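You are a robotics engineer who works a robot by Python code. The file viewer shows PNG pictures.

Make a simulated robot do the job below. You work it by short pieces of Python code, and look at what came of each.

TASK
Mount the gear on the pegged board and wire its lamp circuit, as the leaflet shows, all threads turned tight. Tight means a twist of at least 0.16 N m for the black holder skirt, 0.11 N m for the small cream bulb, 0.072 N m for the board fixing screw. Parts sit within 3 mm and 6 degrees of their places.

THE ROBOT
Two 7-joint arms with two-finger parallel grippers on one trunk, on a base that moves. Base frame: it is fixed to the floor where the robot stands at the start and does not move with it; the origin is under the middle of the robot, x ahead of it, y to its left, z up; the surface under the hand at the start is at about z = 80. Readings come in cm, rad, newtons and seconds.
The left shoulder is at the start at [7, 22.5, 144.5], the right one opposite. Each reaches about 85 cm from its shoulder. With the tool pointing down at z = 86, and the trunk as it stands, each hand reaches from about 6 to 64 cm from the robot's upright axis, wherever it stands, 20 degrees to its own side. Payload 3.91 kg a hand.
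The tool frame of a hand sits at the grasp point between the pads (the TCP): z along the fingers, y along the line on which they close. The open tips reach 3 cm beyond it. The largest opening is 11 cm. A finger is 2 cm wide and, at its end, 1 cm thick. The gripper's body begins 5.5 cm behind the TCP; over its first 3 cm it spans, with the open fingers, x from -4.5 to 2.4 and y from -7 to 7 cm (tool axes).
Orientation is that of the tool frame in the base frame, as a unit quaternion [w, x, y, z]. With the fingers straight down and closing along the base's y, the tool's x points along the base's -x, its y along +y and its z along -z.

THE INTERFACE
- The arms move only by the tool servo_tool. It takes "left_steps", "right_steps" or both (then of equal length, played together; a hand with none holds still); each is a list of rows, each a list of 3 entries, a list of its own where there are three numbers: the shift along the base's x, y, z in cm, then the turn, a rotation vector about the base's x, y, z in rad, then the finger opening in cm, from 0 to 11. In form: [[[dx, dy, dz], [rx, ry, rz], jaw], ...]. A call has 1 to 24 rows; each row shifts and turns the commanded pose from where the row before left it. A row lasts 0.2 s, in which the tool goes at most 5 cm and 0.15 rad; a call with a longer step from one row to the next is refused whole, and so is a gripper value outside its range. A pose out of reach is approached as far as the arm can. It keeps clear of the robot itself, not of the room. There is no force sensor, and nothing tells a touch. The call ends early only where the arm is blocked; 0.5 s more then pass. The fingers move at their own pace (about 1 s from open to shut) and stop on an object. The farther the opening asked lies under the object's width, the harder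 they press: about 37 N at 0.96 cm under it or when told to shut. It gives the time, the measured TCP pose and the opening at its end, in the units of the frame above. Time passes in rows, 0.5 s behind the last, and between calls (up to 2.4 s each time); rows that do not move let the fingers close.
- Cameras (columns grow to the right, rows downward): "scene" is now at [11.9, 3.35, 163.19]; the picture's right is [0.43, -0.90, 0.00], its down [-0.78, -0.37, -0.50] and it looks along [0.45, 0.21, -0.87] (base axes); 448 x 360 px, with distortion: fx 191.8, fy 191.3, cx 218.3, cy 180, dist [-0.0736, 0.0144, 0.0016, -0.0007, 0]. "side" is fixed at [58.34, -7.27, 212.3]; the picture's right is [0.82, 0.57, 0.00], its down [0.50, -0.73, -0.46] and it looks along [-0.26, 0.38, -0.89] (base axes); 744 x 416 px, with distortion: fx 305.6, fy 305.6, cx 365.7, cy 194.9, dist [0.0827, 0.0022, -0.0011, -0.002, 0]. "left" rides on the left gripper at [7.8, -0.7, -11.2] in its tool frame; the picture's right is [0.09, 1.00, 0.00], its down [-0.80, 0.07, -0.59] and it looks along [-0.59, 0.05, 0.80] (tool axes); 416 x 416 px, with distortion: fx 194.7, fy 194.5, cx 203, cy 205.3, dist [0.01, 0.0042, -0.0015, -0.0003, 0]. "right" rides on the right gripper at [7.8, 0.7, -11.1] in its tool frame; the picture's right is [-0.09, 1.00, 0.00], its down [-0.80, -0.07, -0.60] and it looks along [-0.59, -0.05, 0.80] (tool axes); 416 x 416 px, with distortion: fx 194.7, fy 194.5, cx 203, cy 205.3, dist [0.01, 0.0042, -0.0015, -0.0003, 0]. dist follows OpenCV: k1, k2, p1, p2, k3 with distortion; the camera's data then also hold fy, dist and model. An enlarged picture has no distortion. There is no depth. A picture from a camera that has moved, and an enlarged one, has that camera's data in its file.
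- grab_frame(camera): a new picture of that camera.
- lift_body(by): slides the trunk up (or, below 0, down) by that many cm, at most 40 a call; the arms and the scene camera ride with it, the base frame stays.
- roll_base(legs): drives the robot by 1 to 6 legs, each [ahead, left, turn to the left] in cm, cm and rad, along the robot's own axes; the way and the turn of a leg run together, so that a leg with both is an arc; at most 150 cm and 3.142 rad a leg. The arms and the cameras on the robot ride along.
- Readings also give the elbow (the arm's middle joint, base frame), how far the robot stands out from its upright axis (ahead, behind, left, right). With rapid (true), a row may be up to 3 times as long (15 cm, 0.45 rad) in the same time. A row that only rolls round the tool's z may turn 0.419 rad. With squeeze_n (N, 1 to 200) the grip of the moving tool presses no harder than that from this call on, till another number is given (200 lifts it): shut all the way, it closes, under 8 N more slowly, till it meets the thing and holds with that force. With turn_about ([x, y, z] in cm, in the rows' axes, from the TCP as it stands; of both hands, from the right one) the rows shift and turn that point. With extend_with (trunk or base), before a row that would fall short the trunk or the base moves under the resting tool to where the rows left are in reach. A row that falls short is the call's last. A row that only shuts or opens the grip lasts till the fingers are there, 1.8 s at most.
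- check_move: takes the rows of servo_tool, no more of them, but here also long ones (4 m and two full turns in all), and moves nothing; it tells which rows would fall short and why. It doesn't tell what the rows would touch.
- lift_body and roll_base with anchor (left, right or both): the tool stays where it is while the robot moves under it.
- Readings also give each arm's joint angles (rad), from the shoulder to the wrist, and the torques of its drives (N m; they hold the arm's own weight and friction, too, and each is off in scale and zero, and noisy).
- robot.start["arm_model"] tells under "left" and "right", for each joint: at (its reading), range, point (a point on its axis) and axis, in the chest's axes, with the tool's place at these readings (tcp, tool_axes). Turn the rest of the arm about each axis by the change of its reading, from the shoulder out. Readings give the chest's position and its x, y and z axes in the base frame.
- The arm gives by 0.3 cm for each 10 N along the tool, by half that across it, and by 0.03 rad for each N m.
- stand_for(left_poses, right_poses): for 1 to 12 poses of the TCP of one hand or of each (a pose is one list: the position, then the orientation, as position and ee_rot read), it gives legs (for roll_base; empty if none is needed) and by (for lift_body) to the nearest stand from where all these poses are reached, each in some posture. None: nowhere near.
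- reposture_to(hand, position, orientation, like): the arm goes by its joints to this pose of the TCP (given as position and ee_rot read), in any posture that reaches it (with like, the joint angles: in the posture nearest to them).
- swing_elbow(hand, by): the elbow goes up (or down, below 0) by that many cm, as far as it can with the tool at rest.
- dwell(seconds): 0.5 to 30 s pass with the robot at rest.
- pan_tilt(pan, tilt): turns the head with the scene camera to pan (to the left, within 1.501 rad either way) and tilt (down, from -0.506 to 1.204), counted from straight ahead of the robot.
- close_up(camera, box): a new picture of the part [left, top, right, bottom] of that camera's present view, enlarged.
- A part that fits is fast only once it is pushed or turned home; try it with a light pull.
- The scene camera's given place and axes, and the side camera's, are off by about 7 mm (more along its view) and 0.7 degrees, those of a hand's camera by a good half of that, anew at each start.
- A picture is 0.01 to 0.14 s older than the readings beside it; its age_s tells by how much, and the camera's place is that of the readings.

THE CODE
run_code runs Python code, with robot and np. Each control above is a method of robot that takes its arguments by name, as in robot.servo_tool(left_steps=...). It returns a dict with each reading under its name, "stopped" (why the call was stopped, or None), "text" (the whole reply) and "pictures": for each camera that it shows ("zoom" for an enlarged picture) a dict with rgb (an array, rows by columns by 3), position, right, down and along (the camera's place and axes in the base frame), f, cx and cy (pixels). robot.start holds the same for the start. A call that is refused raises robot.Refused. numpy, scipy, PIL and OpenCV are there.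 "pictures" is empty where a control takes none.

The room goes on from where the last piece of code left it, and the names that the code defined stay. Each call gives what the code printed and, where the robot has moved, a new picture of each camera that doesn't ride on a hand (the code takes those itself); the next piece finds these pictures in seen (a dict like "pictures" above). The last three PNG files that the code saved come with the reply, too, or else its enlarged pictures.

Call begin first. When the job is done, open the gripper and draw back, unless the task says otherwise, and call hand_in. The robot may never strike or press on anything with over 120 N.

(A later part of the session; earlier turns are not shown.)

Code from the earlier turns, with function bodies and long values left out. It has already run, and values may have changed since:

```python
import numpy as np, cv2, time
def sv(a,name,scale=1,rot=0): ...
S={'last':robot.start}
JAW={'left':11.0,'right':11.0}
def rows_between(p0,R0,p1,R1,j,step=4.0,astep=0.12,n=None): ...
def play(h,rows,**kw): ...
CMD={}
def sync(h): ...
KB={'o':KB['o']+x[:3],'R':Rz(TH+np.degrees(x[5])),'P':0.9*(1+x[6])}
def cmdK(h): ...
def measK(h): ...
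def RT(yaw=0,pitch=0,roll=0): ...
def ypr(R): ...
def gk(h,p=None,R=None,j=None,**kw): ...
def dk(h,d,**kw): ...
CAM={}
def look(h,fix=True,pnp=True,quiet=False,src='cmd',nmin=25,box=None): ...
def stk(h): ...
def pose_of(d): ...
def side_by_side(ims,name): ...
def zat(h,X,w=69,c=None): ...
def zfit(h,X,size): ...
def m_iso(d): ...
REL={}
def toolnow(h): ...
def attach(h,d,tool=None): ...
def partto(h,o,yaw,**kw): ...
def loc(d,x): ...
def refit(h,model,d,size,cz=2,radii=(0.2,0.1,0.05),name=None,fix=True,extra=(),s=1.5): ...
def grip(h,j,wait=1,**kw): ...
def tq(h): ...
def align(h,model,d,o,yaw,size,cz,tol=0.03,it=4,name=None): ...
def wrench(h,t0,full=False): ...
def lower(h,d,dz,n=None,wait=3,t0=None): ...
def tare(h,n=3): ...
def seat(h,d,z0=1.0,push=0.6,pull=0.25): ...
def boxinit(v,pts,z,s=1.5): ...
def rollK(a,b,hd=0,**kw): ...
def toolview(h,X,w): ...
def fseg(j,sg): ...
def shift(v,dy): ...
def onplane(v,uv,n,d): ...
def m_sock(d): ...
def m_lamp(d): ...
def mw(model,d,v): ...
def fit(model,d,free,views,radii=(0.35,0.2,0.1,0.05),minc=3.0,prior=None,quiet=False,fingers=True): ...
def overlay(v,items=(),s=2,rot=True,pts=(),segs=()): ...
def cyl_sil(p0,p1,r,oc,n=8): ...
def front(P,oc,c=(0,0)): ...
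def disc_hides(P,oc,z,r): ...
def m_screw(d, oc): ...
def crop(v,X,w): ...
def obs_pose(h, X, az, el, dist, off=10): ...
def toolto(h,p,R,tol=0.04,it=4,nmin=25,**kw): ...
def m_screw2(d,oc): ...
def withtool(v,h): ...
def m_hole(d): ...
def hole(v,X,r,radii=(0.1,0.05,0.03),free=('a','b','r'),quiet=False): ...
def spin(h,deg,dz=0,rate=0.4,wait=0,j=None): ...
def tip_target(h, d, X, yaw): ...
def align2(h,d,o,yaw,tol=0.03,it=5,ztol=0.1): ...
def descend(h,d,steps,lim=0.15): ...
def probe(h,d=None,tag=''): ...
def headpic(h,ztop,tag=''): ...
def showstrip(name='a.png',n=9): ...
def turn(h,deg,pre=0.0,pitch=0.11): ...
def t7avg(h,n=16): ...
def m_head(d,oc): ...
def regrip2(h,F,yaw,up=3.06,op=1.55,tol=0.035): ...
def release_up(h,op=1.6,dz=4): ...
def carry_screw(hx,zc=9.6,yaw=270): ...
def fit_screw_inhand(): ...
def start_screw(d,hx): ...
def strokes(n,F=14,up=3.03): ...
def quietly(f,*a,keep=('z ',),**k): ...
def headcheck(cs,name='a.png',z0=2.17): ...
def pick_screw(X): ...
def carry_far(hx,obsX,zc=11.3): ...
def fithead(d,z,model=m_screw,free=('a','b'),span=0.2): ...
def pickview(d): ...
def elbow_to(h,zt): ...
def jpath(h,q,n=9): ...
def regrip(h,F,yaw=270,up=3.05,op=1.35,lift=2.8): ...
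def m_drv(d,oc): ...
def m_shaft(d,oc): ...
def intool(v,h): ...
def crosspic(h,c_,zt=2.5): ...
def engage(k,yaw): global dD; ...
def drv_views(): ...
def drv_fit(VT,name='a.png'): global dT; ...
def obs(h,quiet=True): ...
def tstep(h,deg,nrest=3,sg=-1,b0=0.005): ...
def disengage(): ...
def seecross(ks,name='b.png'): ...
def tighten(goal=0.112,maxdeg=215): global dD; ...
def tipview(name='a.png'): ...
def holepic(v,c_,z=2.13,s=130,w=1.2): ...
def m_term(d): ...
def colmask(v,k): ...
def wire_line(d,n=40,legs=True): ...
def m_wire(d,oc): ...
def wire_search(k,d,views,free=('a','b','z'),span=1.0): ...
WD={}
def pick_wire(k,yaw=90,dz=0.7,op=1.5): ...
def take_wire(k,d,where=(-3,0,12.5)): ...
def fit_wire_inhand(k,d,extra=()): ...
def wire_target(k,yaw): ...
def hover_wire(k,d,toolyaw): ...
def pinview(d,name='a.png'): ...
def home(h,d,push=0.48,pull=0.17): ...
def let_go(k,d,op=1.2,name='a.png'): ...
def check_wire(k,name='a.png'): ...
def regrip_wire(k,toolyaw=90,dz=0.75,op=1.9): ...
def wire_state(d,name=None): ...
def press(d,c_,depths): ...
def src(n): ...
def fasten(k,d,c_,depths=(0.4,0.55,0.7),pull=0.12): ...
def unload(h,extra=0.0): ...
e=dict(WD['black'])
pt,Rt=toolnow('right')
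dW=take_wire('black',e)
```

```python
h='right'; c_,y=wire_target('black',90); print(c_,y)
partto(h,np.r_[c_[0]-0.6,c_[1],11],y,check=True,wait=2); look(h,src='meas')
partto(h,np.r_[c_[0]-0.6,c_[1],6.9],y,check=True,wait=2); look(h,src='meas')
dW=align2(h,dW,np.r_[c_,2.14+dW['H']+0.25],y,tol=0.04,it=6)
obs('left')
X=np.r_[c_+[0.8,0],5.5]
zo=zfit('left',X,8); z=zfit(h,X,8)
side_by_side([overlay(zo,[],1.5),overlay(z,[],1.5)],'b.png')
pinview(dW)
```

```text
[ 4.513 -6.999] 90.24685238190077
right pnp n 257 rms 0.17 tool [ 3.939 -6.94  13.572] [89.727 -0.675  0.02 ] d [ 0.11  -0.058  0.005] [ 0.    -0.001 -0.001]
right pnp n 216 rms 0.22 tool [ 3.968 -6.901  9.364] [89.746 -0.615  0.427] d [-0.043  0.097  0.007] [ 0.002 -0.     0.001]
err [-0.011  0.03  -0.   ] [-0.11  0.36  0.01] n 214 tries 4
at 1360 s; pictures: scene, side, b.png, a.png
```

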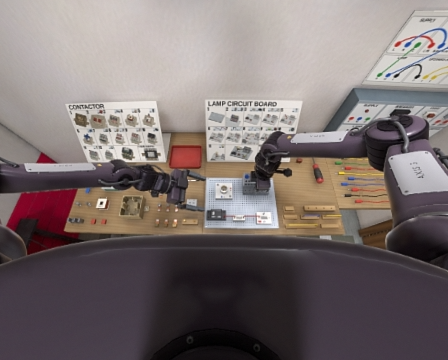

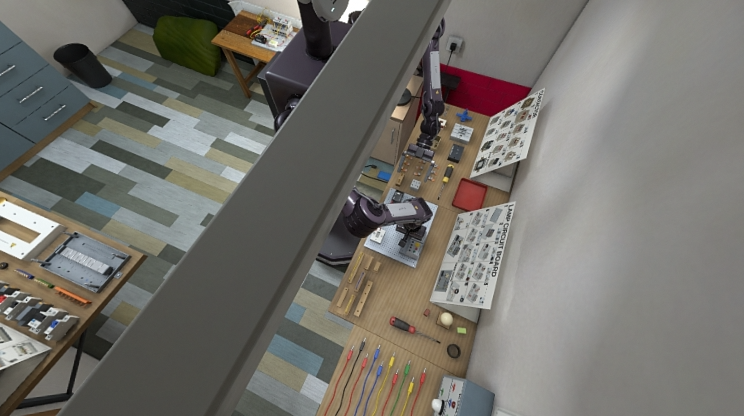

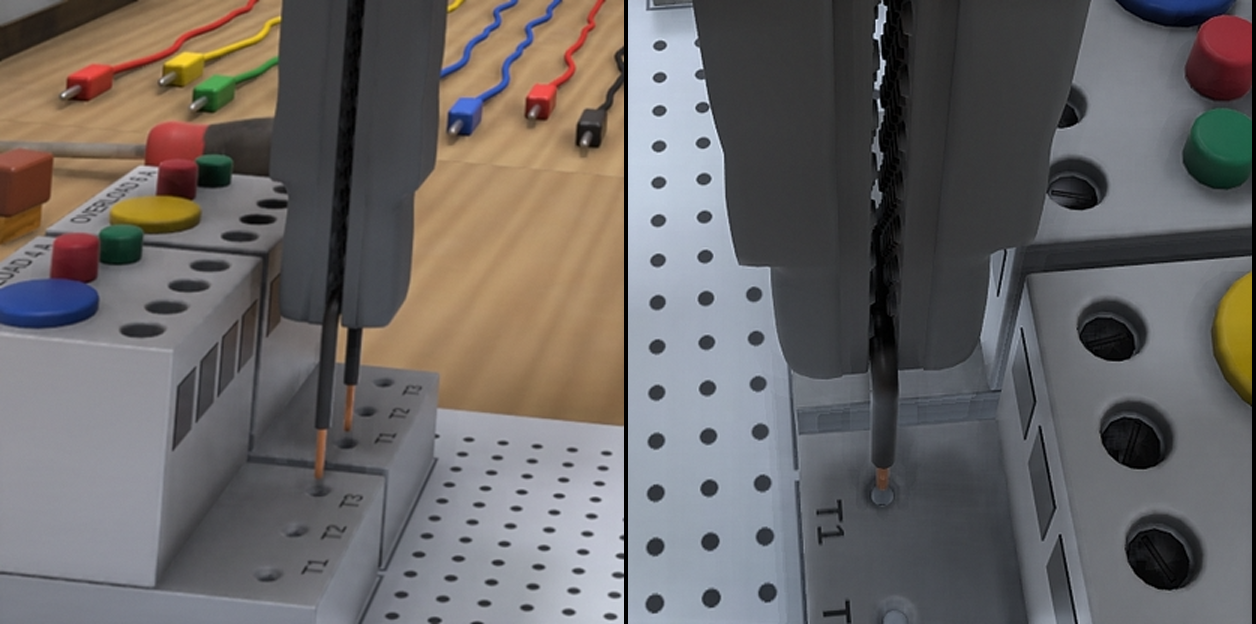

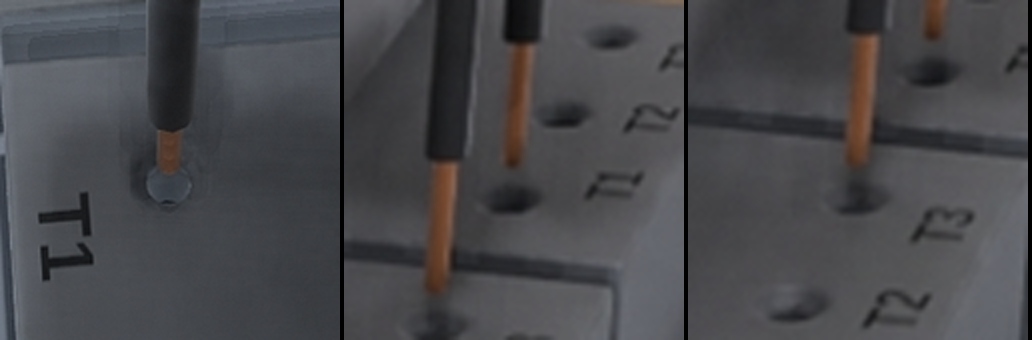

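```python
tare('right',2)
dW=descend('right',dW,[0.3,0.2,0.25,0.25,0.2,0.15,0.15,0.1,0.1],lim=0.2)
e=wire_state(dW,'a.png')
if dW['z']<4.86:
    c2=np.array([dW['a'],dW['b']]) if np.abs(np.array([dW['a'],dW['b']])-c_).max()<0.08 else c_
    dW,held=fasten('black',dW,c2,depths=(0.4,0.6))
```

```text
part [ 4.463 -6.998  5.714] [90.1   0.32 -0.02] tool-cmd [-0.041 -0.03  -0.015] n 212 F [ 0.2  0.7 -1.3]
part [ 4.489 -7.04   5.558] [90.09  0.28 -0.04] tool-cmd [-0.016 -0.075  0.028] n 212 F [-0.3 -0.3  1.7]
part [ 4.493 -7.028  5.284] [90.1   0.32 -0.02] tool-cmd [-0.011 -0.06   0.004] n 204 F [ 0.5  1.4 -1.2]
part [ 4.527 -7.036  5.042] [90.1   0.31 -0.02] tool-cmd [ 0.024 -0.069  0.012] n 200 F [0.1 0.7 1.4]
part [ 4.437 -7.041  4.879] [90.11  0.25 -0.02] tool-cmd [-0.067 -0.076  0.049] n 201 F [ 0.9  1.2 -0.1]
part [ 4.486 -6.985  4.748] [90.09  0.21 -0.02] tool-cmd [-0.017 -0.023  0.068] n 201 F [0.1 2.  2.8]
part [ 4.491 -6.985  4.75 ] [90.09  0.15 -0.  ] tool-cmd [-0.012 -0.025  0.22 ] n 200 F [-0.1  0.9  4.2]
resistance
   seen bar [ 4.553 -6.556  4.75 ] roll 0.37 in 0.47
part [ 4.492 -6.985  4.75 ] [90.1   0.16 -0.  ] tool-cmd [-0.011 -0.025  0.4  ] F [-0.8  0.6  9.5]
part [ 4.493 -6.987  4.743] [90.1   0.15 -0.  ] tool-cmd [-0.01  -0.027  0.593] F [-3.1 -1.7 16. ]
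   seen bar [ 4.552 -6.567  4.743] roll 0.41 in 0.47
part [ 4.492 -6.99   4.743] [90.1   0.13 -0.  ] tool-cmd [-0.011 -0.031  0.267] n 210 F [-1.5 -0.3  9.2]
part [ 4.493 -6.994  4.753] [90.1   0.09  0.01] tool-cmd [-0.01  -0.037  0.009] n 200 F [-1.2  0.7  1.4]
part [ 4.491 -6.995  4.752] [90.09  0.06 -0.  ] tool-cmd [-0.011 -0.039 -0.031] n 200 F [-1.1  1.1 -0. ]
part [ 4.491 -6.998  4.747] [90.09  0.08  0.01] tool-cmd [-0.012 -0.041 -0.076] n 212 F [-0.1  0.7 -1.3]
part [ 4.492 -7.     4.753] [90.09  0.11  0.02] tool-cmd [-0.01  -0.042 -0.111] n 201 F [-1.6  0.9 -1.7]
rise 0.000 over -0.111 held True
   seen bar [ 4.552 -6.566  4.753] roll 0.36 in 0.48
at 1372 s; pictures: scene, side, a.png
```

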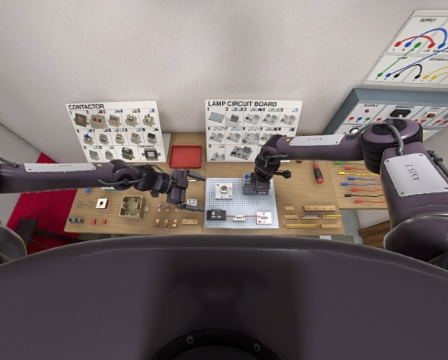

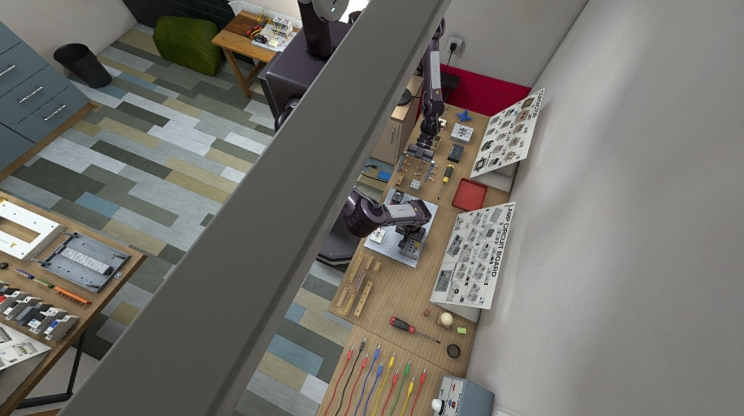

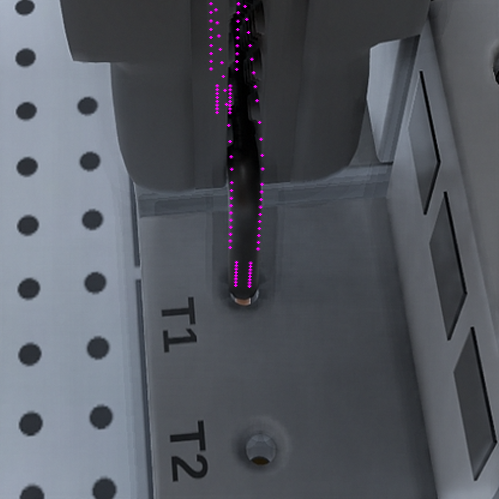

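```python
unload('right',0.25); unload('right',0.0)
dchk=let_go('black',dW,op=0.8)
```

```text
black {'a': 4.49, 'b': -7.01, 'z': 4.75, 'yaw': 89.63, 'pitch': -0.15, 'roll': -0.02, 'in': 0.86} nominal [ 4.513 -6.999] 90.25 tips [ 4.5   -5.792  1.116] [ 4.484 -8.207  1.11 ]
at 1375 s; pictures: scene, side, a.png
```

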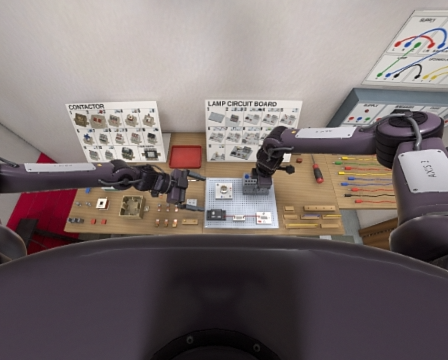

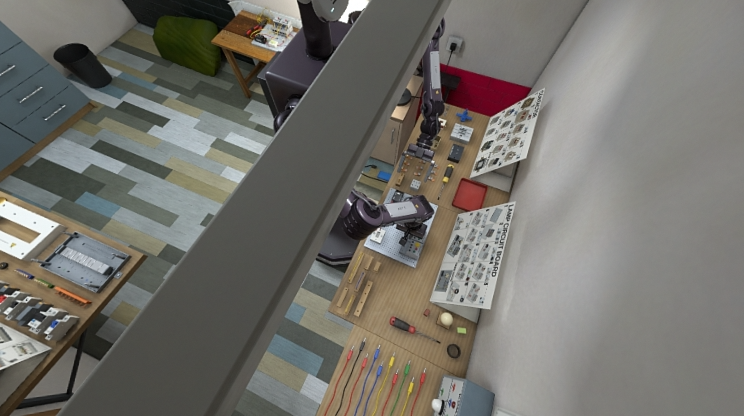

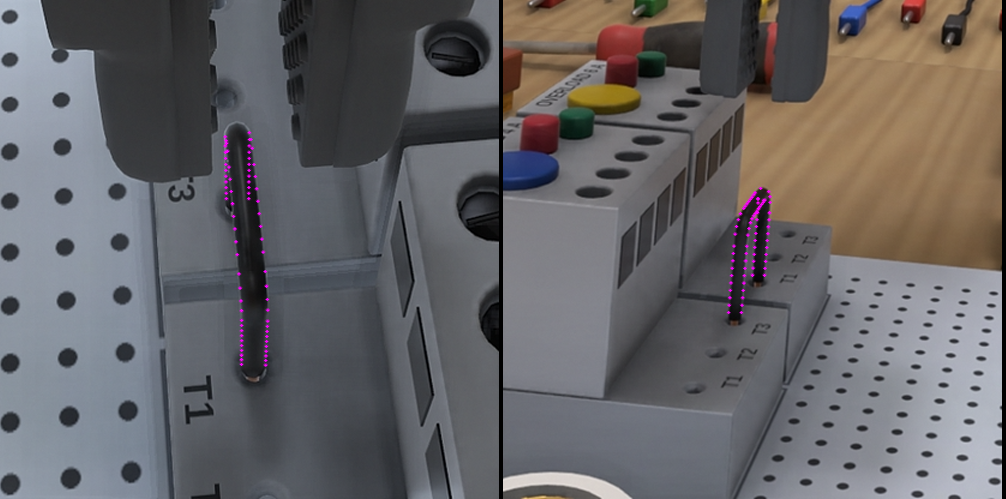

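```python
def pick_wire2(k,yaw=90,dz=0.7,op=1.5):
    h='right'; d=dict(WD[k]); p=cmdK(h)[0]
    gk(h,[p[0],p[1],max(p[2],12.5)],None); gk(h,[d['a'],d['b'],12.5],yaw,op,check=True); gk(h,[d['a'],d['b'],7.0],yaw,wait=3); c=look(h,src='meas',quiet=True)
    T=np.array([d['a'],d['b'],d['z']+3-dz])
    gk(h,T,yaw,wait=2,step=1)
    for i in range(3):
        c=look(h,src='meas',quiet=True,fix=False)
        z=zfit(h,loc(d,[0,0,-1]),min(d['L']+3,12)); e=wire_search(k,d,[z],free=('a','b'),span=0.3)
        e=fit(m_wire,e,['a','roll'],[z],radii=(0.1,0.05),quiet=True,prior={'roll':(d['roll'],1.0)})
        pt,Rt=toolnow(h); rel=Rt.T@(pose_of(e)[0]-pt); print('n',c['n'],'tool',pt,'rel',rel,'in %.2f'%e['in'])
        if abs(rel[1])<0.07: break
        dk(h,[(pose_of(e)[0]-pt)[0],0,0],wait=2)
    sv(overlay(z,[(m_wire,e)],1.2),'a.png'); attach(h,e); return e
print(WD['yel_l'])
dW=pick_wire2('yel_l')
```

```text
{'a': -11.059659899291542, 'b': -25.94772172353715, 'z': 2.462520437155217, 'yaw': 89.97936416970494, 'pitch': 0, 'roll': 1.886373396687341, 'L': 12.5, 'H': 3.64, 'Hi': 2.55, 'r': 0.163, 'rb': 0.5, 'rp': 0.085, 'n': 37, 'in': 0.8538461538461538}
n 0 tool [-11.138 -25.951   4.777] rel [ 0.144 -0.034  2.314] in 0.95
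at 1381 s; pictures: scene, side, a.png
```

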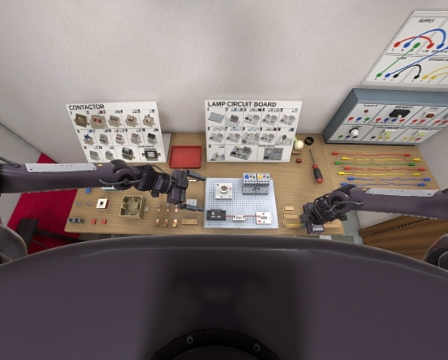

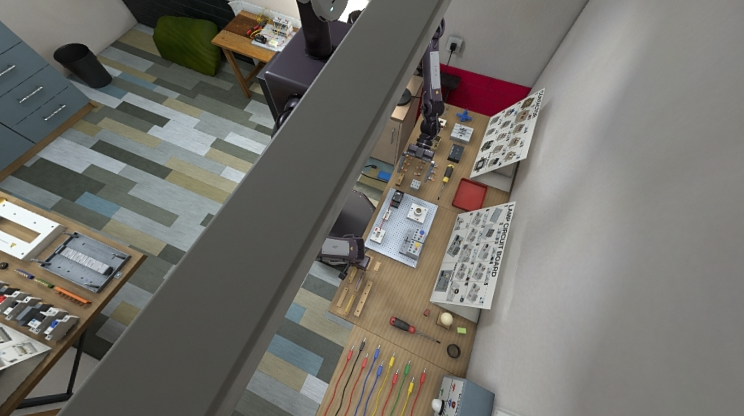

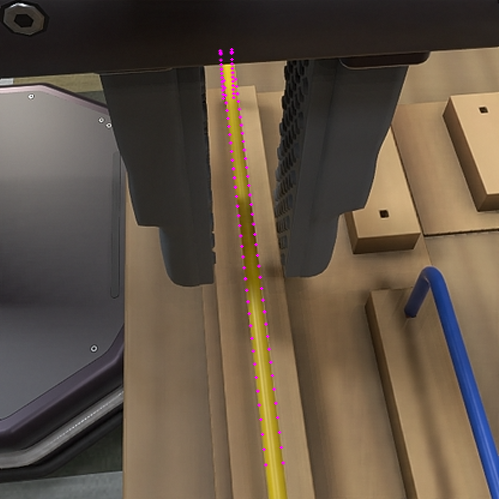

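```python
dW=take_wire('yel_l',dW,where=(-3,-3,12.5))
```

```text
right jaw 0.19
fit {'a': -3.11, 'b': -3.001, 'z': 9.692, 'pitch': -0.017, 'roll': 0.34} n 176/193 med 0.011 in 0.80
rel [0.071 0.032 2.658]
at 1389 s; pictures: scene, side, a.png
```

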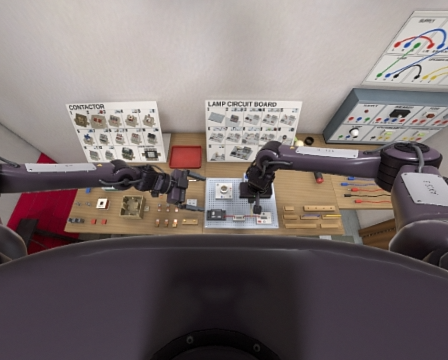

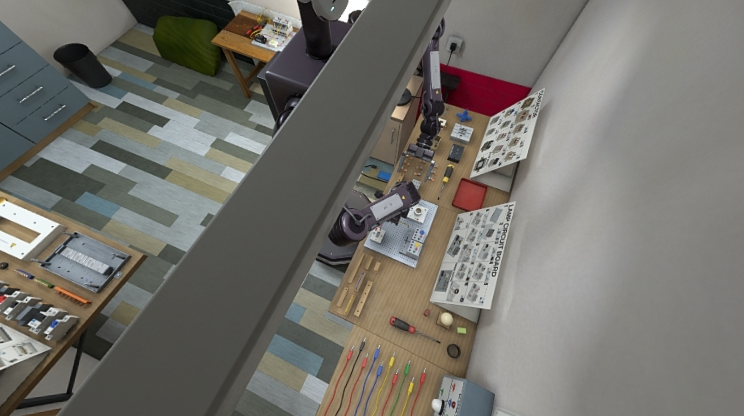

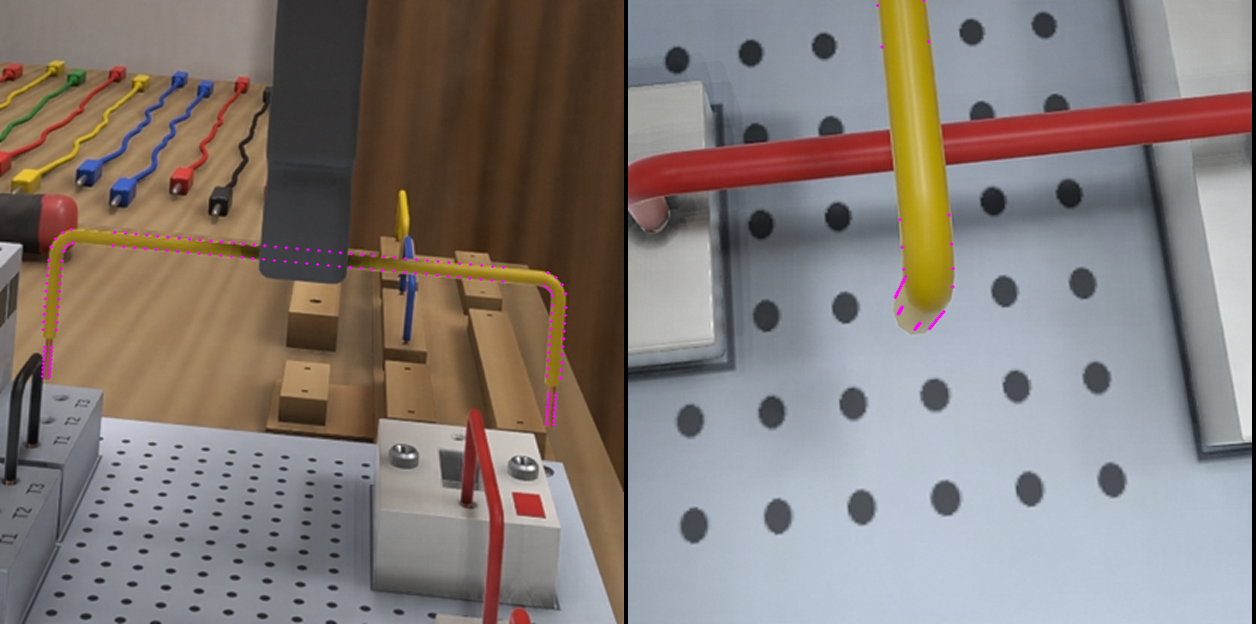

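```python
h='right'
zo=S['zo']; z=zfit(h,loc(dW,[0,0,-1]),13); sg=1 if (loc(dW,[1,0,0])-loc(dW,[0,0,0]))@toolnow(h)[1][:,0]>0 else -1
z2=zat(h,loc(dW,[sg*dW['L']/2,0,-1.7])); z3=zat('left',loc(dW,[dW['L']/2,0,-1.9])); z4=zat('left',loc(dW,[-dW['L']/2,0,-1.9]))
e=fit(m_wire,dW,['a','b','z','yaw','pitch','roll'],[zo,z,z2,withtool(z3,h),withtool(z4,h)],radii=(0.08,0.05,0.03))
print(ypr(toolnow(h)[1]),dW['yaw'],e['yaw'])
e2=fit(m_wire,e,['a','b','z','yaw','pitch','roll','L'],[zo,z,z2,withtool(z3,h),withtool(z4,h)],radii=(0.05,0.03))
side_by_side([overlay(q,[(m_wire,e)],1.0) for q in (z,z3,z4)],'b.png')
```

```text
fit {'a': -3.1, 'b': -3.04, 'z': 9.681, 'yaw': 0.04, 'pitch': 0.036, 'roll': 0.147} n 348/366 med 0.008 in 0.87
[0.119 0.214 0.141] 0.40757242287666623 0.039612784562688526
fit {'a': -3.102, 'b': -3.034, 'z': 9.683, 'yaw': 0.129, 'pitch': 0.009, 'roll': 0.257, 'L': 12.492} n 349/366 med 0.008 in 0.87
at 1389 s; pictures: b.png
```

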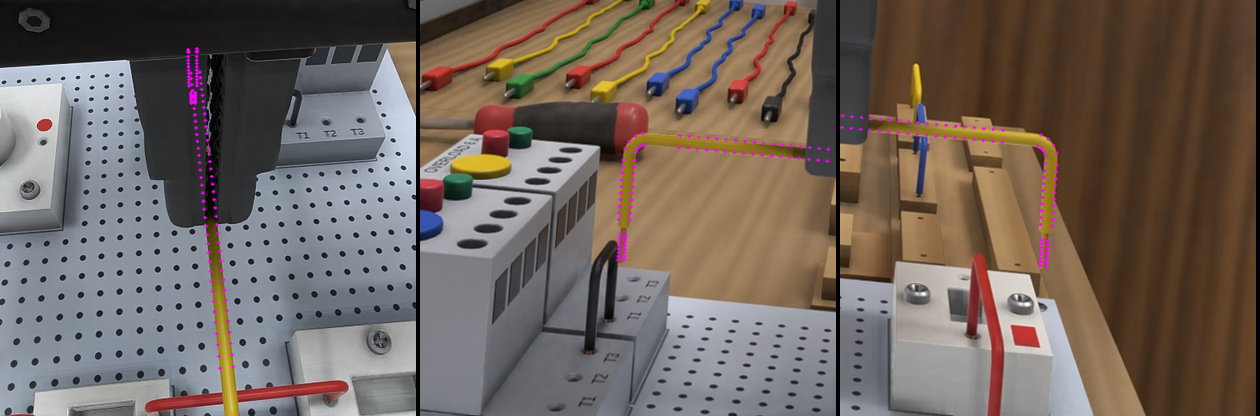

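```python
dW=e2; attach('right',dW); print(REL['right'][0])
dk('right',[0,0,1])
dW=hover_wire('yel_l',dW,0)
```

```text
[ 0.063 -0.001  2.667]
err [-0.012 -0.018 -0.015] [-0.44 -0.4   0.37] n 263 tries 2
at 1394 s; pictures: scene, side, a.png
```

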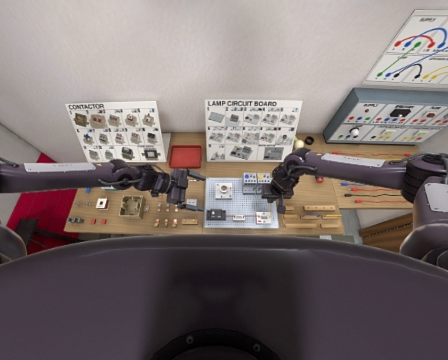

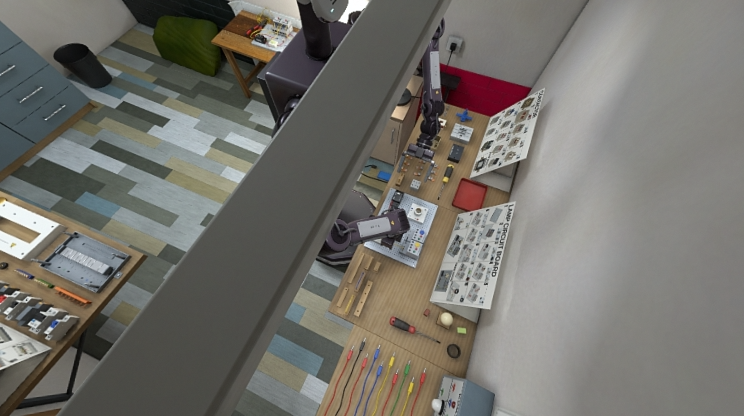

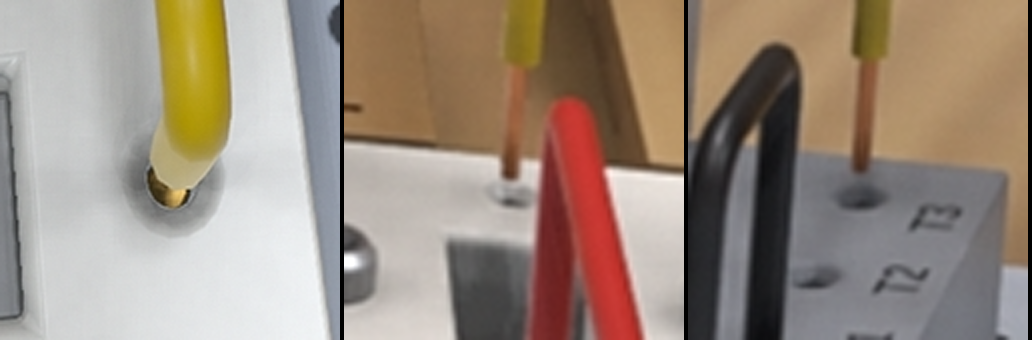

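```python
h='right'; c_,y=wire_target('yel_l',dW['yaw'])
for i in range(6):
    dW=align2(h,dW,np.r_[c_,2.14+dW['H']+0.2],y,tol=0.04,it=2)
    if abs(dW['yaw']-y)<0.2 and abs(dW['pitch'])<0.2 and np.abs(pose_of(dW)[0][:2]-c_).max()<0.045: break
tare('right',2)
dW=descend('right',dW,[0.3,0.2,0.25,0.25,0.2,0.15,0.15,0.1,0.1],lim=0.2)
pinview(dW,'b.png')
```

```text
err [-0.008 -0.001  0.006] [ 0.06  0.19 -0.15] n 270 tries 1
part [ -1.736 -11.778   5.688] [ 0.15  0.19 -0.14] tool-cmd [0.013 0.025 0.002] n 265 F [ 1.2  0.9 -1.3]
part [ -1.736 -11.756   5.522] [ 0.14  0.17 -0.14] tool-cmd [0.012 0.046 0.036] n 252 F [ 2.   1.  -1.9]
part [ -1.703 -11.807   5.249] [ 0.14  0.18 -0.14] tool-cmd [ 0.046 -0.004  0.013] n 253 F [ 1.5 -0.  -1.7]
part [ -1.697 -11.758   4.98 ] [ 0.15  0.17 -0.13] tool-cmd [ 0.052  0.044 -0.006] n 244 F [ 1.9  0.8 -0.9]
part [ -1.709 -11.74    4.799] [ 0.15  0.18 -0.14] tool-cmd [0.04  0.063 0.012] n 242 F [ 2.   1.3 -2.7]
part [ -1.759 -11.734   4.788] [ 0.14  0.09 -0.16] tool-cmd [-0.014  0.07   0.152] n 241 F [0.5 0.2 2.2]
part [ -1.758 -11.737   4.786] [ 0.18  0.11 -0.17] tool-cmd [-0.012  0.067  0.3  ] n 242 F [-1.7  1.5  5.9]
resistance
at 1400 s; pictures: scene, side, b.png
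```

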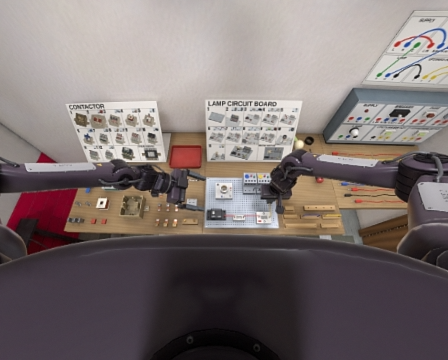

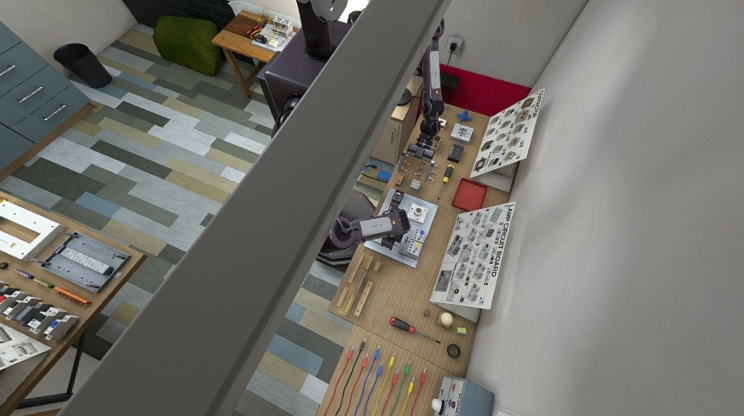

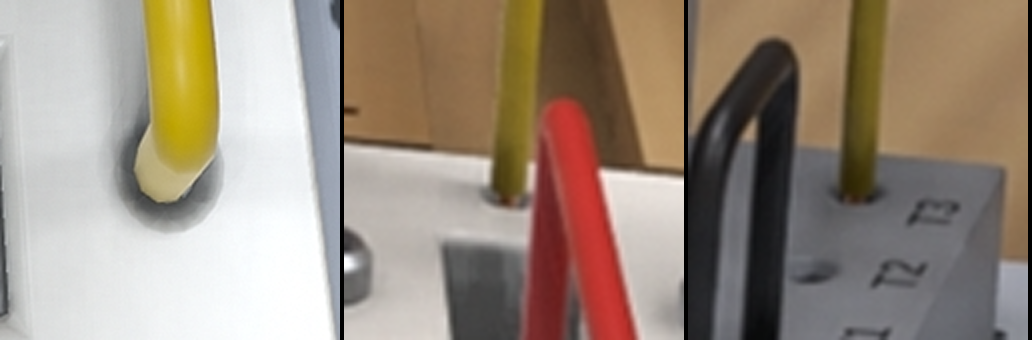

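```python
c2=np.array([dW['a'],dW['b']])
dW,held=fasten('yel_l',dW,c2,depths=(0.45,0.65))
if held:
    unload('right',0.25); unload('right',0.0)
    dchk=let_go('yel_l',dW,op=1.2)
```

```text
part [ -1.759 -11.739   4.784] [ 0.18  0.12 -0.14] tool-cmd [-0.013  0.064  0.448] F [-2.9  1.   9.1]
part [ -1.763 -11.738   4.779] [ 0.18  0.14 -0.18] tool-cmd [-0.017  0.068  0.645] F [-4.3 -0.5 17.5]
   seen bar [ -1.787 -11.738   4.779] roll 1.95 in 0.79
part [ -1.766 -11.74    4.783] [ 0.19  0.16 -0.14] tool-cmd [-0.018  0.064  0.294] n 241 F [-3.6  0.1  9. ]
part [ -1.764 -11.74    4.798] [ 0.19  0.16 -0.08] tool-cmd [-0.016  0.061  0.015] n 241 F [-2.9  1.2  0.6]
part [ -1.764 -11.739   4.798] [ 0.18  0.17 -0.07] tool-cmd [-0.016  0.06  -0.026] n 240 F [-1.6  2.2 -1.5]
part [ -1.763 -11.74    4.8  ] [ 0.18  0.18 -0.05] tool-cmd [-0.014  0.059 -0.063] n 240 F [-2.3  2.3 -3.1]
part [ -1.763 -11.74    4.8  ] [ 0.17  0.19 -0.05] tool-cmd [-0.014  0.059 -0.103] n 241 F [-1.6  2.1 -4.1]
rise 0.002 over -0.103 held True
   seen bar [ -1.771 -11.741   4.8  ] roll 1.41 in 0.81
yel_l {'a': -1.77, 'b': -11.74, 'z': 4.77, 'yaw': 0.08, 'pitch': 0.05, 'roll': -3.04, 'in': 0.89} nominal [ -1.742 -11.803] 0.08 tips [  4.48  -11.919   1.133] [ -8.02  -11.938   1.143]
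at 1409 s; pictures: scene, side, a.png
```

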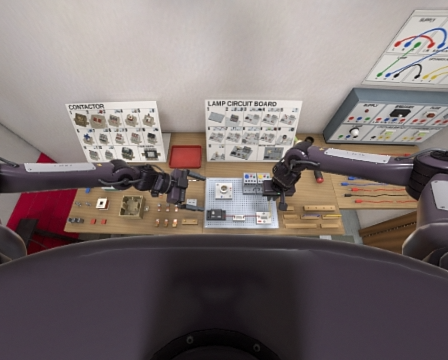

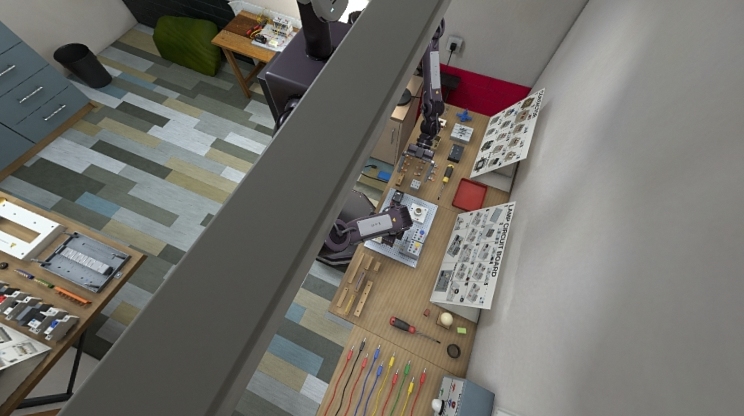

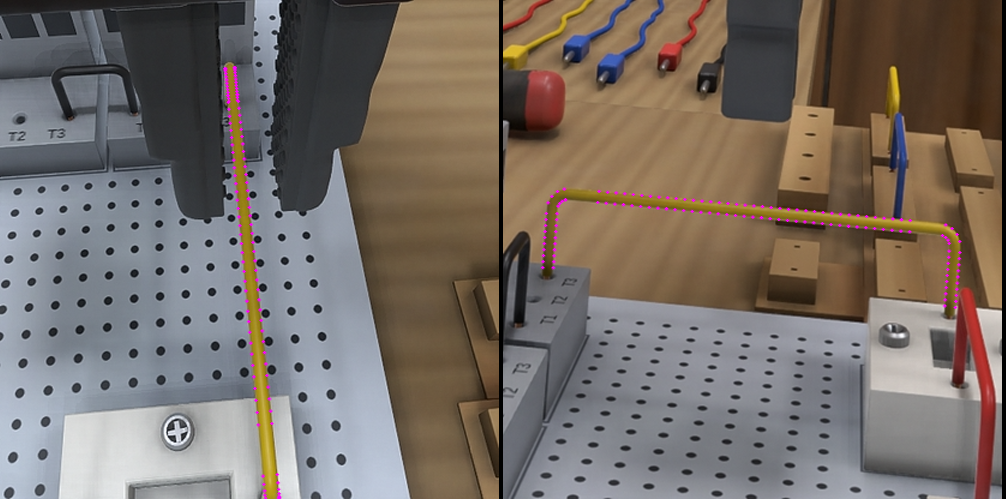

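```python
print(WD['blue'])
dW=pick_wire2('blue',dz=0.75)
```

```text
{'a': -7.071633081201893, 'b': -30.648696584167766, 'z': 2.456733520468187, 'yaw': 90.02953025385878, 'pitch': 0, 'roll': -1.864047208079311, 'L': 7.0, 'H': 3.64, 'Hi': 2.55, 'r': 0.163, 'rb': 0.5, 'rp': 0.085, 'n': 21, 'in': 0.9320987654320988}
n 0 tool [ -7.18  -30.613   4.617] rel [-0.235 -0.035  2.162] in 0.78
at 1416 s; pictures: scene, side, a.png
```

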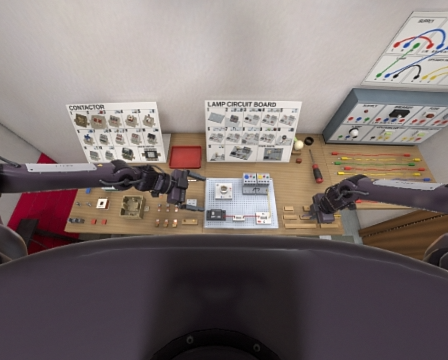

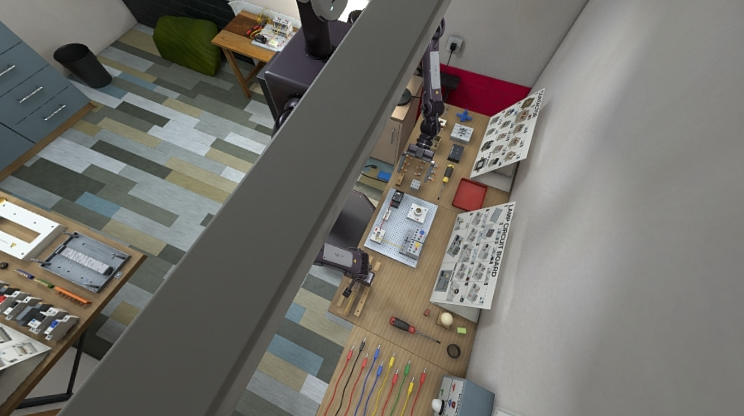

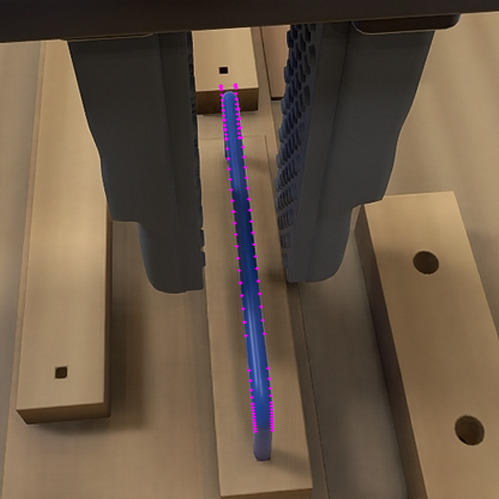

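```python
e=dict(dW); pt,Rt=toolnow('right'); e['b']=pt[1]; attach('right',e)
dW=take_wire('blue',e,where=(-3,-1,12.5))
print(stk() if False else measK('left')[0], ypr(measK('left')[1]))
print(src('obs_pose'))
```

```text
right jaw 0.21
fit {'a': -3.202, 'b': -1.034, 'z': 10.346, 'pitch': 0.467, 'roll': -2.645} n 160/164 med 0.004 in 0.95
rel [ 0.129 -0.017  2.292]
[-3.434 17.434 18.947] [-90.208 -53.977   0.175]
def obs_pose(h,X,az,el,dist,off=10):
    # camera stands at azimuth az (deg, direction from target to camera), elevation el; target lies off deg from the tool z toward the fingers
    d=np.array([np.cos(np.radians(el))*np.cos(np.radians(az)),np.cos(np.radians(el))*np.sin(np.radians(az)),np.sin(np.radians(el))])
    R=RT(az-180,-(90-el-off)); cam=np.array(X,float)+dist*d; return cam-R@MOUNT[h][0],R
at 1424 s; pictures: scene, side, a.png
```

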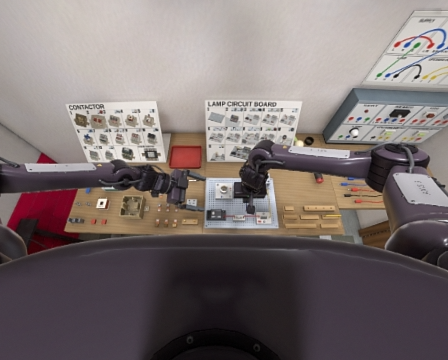

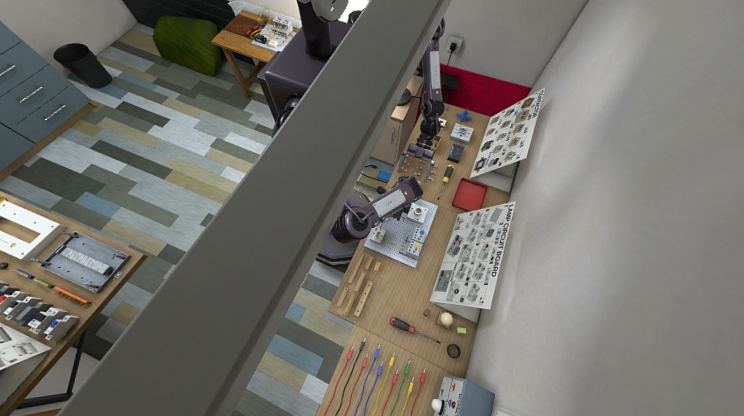

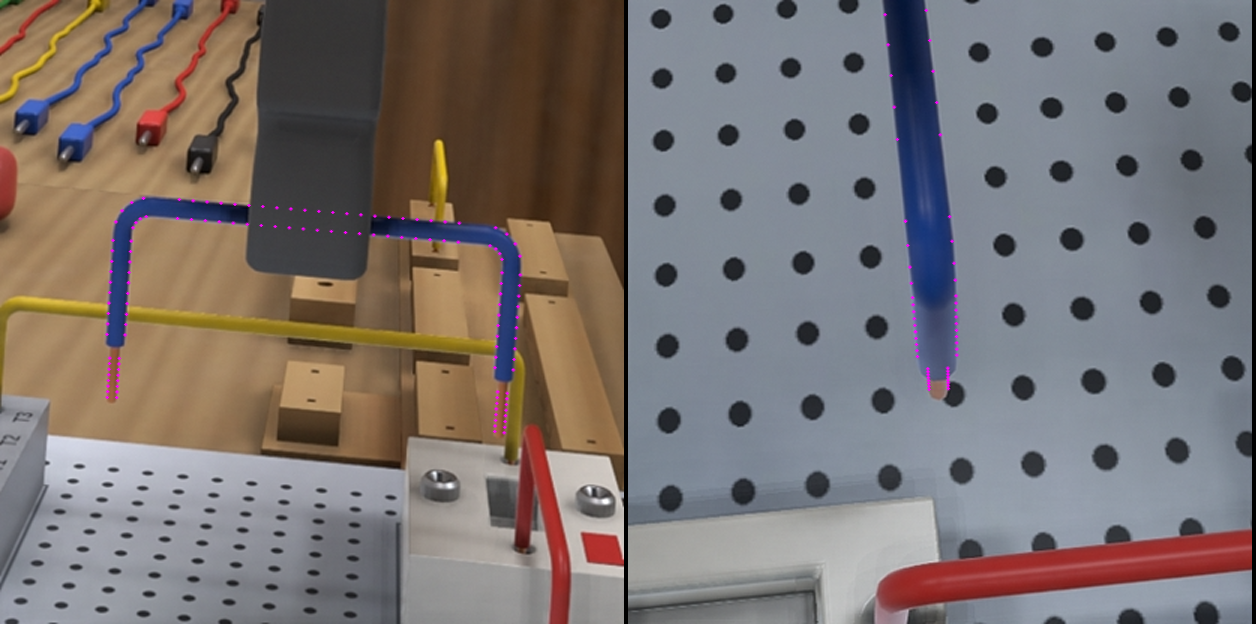

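```python
sync('left') if False else None
look('left',src='meas',quiet=True)
gk('left',[-2,28,22],RT(-90,-50),check=True,wait=2); obs('left'); print(CAM['left']['n'])
dk('right',[0,0,1])
dW=hover_wire('blue',dW,0)
sv(overlay(zfit('right',np.array([-3,7.6,3.]),12),[],1.5),'b.png')
```

```text
347
err [-0.018  0.028 -0.023] [-0.31  0.06 -0.03] n 308 tries 1
at 1429 s; pictures: scene, side, a.png, b.png
```

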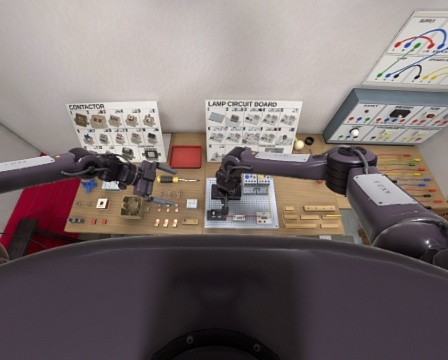

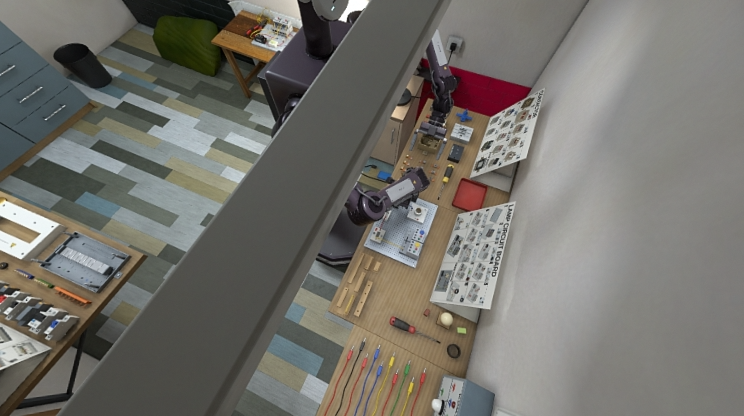

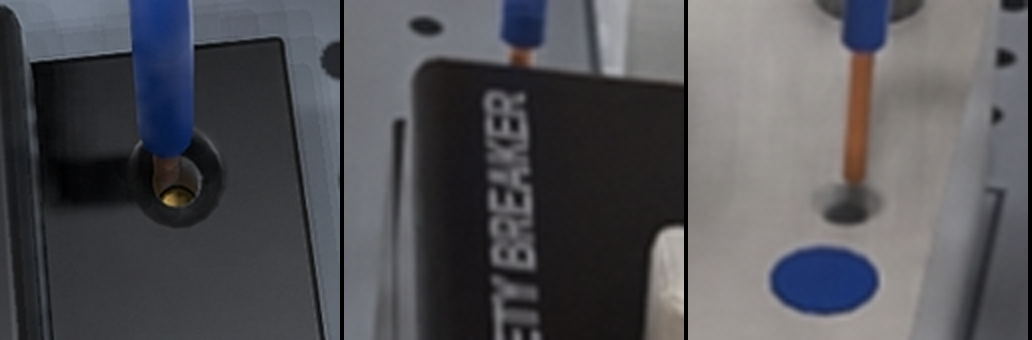

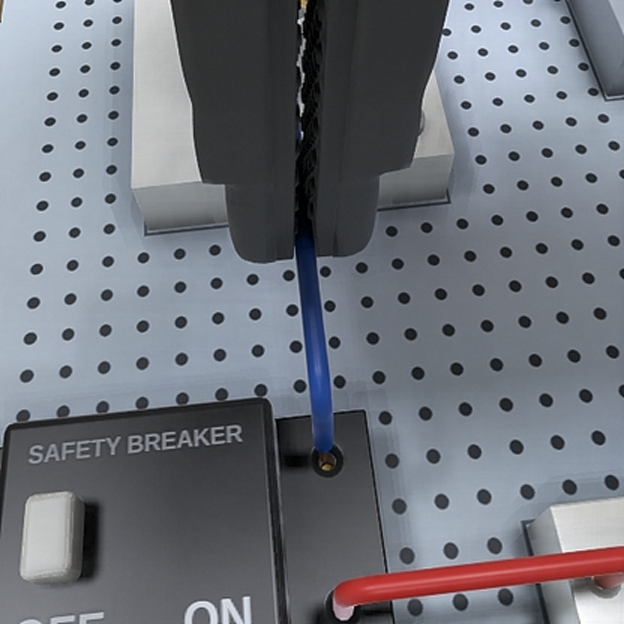

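```python
h='right'; c_,y=wire_target('blue',dW['yaw']); c_=c_+[0.015,-0.02]
dW=align2(h,dW,np.r_[c_,2.14+dW['H']+0.2],y,tol=0.03,it=5)
tare('right',2)
dW=descend('right',dW,[0.3,0.2,0.25,0.25,0.2,0.15,0.15,0.1,0.1],lim=0.2)
pinview(dW,'b.png')
```

```text
err [-0.011  0.025  0.038] [ 0.15 -0.27  0.31] n 305 tries 4
part [-1.999  7.6    5.719] [-0.04 -0.26  0.31] tool-cmd [0.1   0.024 0.001] n 299 F [ 0.1  1.9 -0.2]
part [-2.033  7.583  5.562] [-0.04  0.01  0.26] tool-cmd [0.077 0.009 0.043] n 291 F [-1.7 -0.9  1.7]
part [-2.041  7.579  5.291] [-0.02 -0.05  0.24] tool-cmd [0.066 0.006 0.023] n 287 F [ 1.7  1.7 -1.4]
part [-2.049  7.57   5.016] [-0.03 -0.07  0.23] tool-cmd [ 0.057 -0.003 -0.002] n 283 F [ 0.6  1.3 -0.6]
part [-2.092  7.556  4.806] [-0.04 -0.01  0.19] tool-cmd [ 0.016 -0.016 -0.013] n 276 F [-0.6  1.5 -0.1]
part [-2.108  7.545  4.776] [-0.04  0.1   0.25] tool-cmd [ 0.005 -0.028  0.107] n 276 F [-3.  -1.   2.5]
part [-2.107  7.548  4.773] [-0.03  0.13  0.25] tool-cmd [ 0.007 -0.026  0.254] n 276 F [-2.4  0.1  6.5]
resistance
at 1439 s; pictures: scene, side, b.png
```

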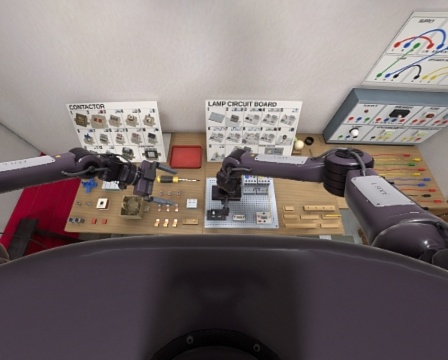

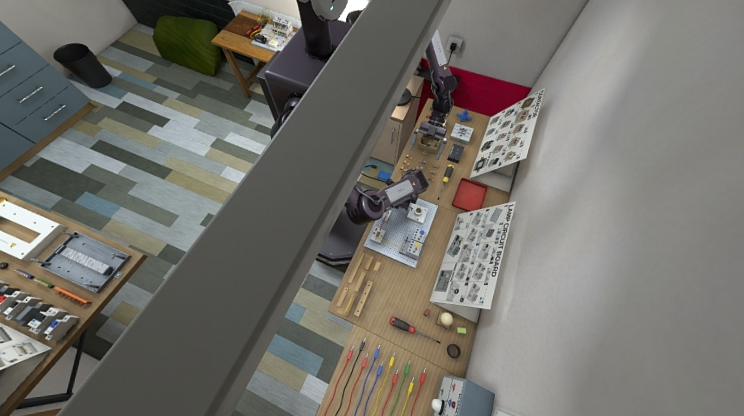

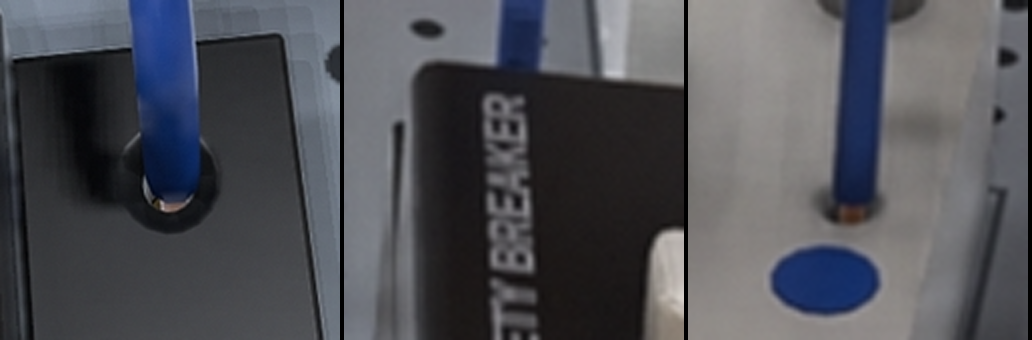

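```python
c2=np.array([dW['a'],dW['b']])
dW,held=fasten('blue',dW,c2,depths=(0.45,0.65))
if held:
    unload('right',0.25); unload('right',0.0)
    dchk=let_go('blue',dW,op=1.2)
```

```text
part [-2.108  7.55   4.772] [-0.03  0.11  0.27] tool-cmd [ 0.005 -0.025  0.449] F [-3.6 -1.3 12.1]
part [-2.11   7.55   4.771] [-0.02  0.1   0.27] tool-cmd [ 0.003 -0.025  0.649] F [-3.9 -2.3 16.5]
   seen bar [-2.382  7.553  4.771] roll 0.60 in 0.69
part [-2.111  7.549  4.772] [-0.02  0.08  0.24] tool-cmd [ 0.001 -0.024  0.294] n 276 F [-3.1 -0.5  6.7]
part [-2.114  7.547  4.777] [-0.02  0.06  0.26] tool-cmd [-0.003 -0.027  0.005] n 276 F [-0.9  1.  -0.5]
part [-2.115  7.547  4.778] [-0.04  0.04  0.27] tool-cmd [-0.004 -0.028 -0.034] n 276 F [-2.2  0.8 -0.6]
part [-2.116  7.547  4.781] [-0.04  0.02  0.25] tool-cmd [-0.007 -0.027 -0.072] n 276 F [-1.9  2.  -3.5]
part [-2.116  7.547  4.78 ] [-0.04  0.03  0.26] tool-cmd [-0.006 -0.027 -0.112] n 275 F [-2.9  1.4 -3. ]
rise 0.003 over -0.112 held True
   seen bar [-2.344  7.551  4.78 ] roll 0.29 in 0.72
blue {'a': -2.12, 'b': 7.57, 'z': 4.78, 'yaw': 180.04, 'pitch': -0.16, 'roll': 0.2, 'in': 0.91} nominal [-2.101  7.571] 179.8 tips [-5.626  7.55   1.146] [1.374 7.555 1.126]
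at 1447 s; pictures: scene, side, a.png
```

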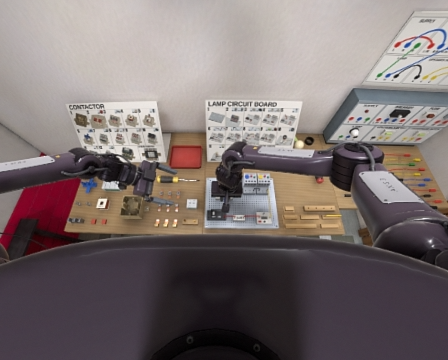

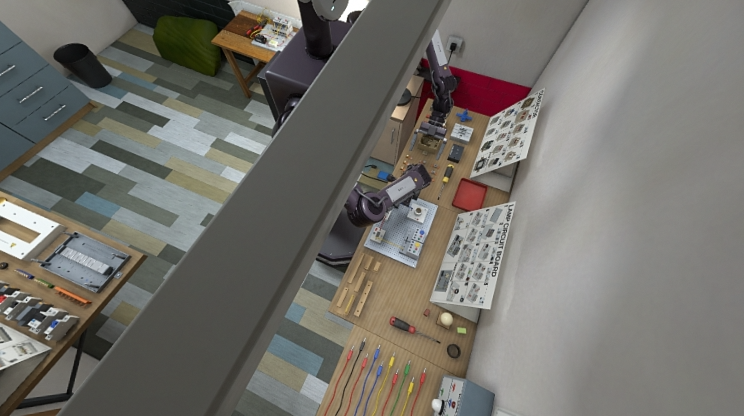

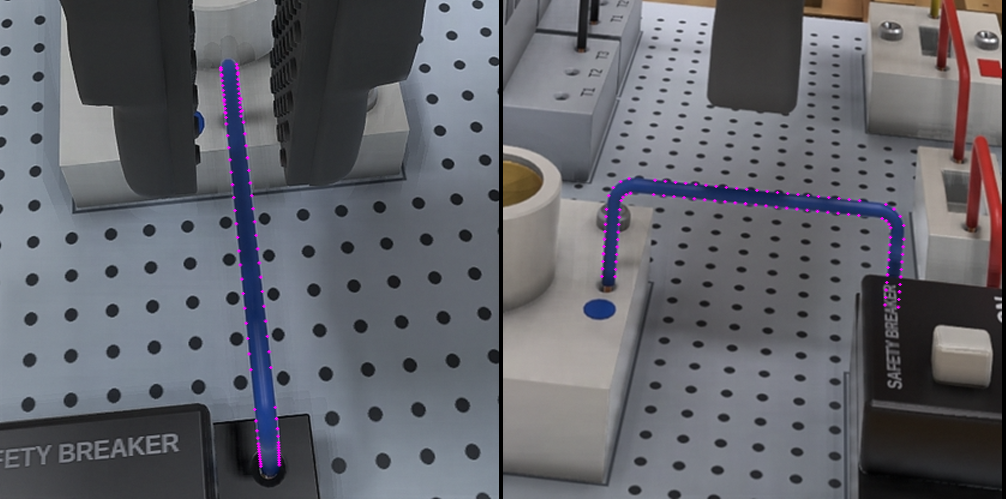

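```python
dW=pick_wire2('yel_s',dz=0.75)
look('left',src='meas',quiet=True)
gk('left',[-1,21,19.5],RT(-90,-54),check=True,wait=2); obs('left'); print(CAM['left']['n'])
```

```text
n 0 tool [ -7.108 -40.399   4.687] rel [ 0.034 -0.126  2.238] in 0.92
n 0 tool [ -7.061 -40.367   4.627] rel [ 0.079 -0.027  2.178] in 0.92
307
at 1457 s; pictures: scene, side, a.png
```

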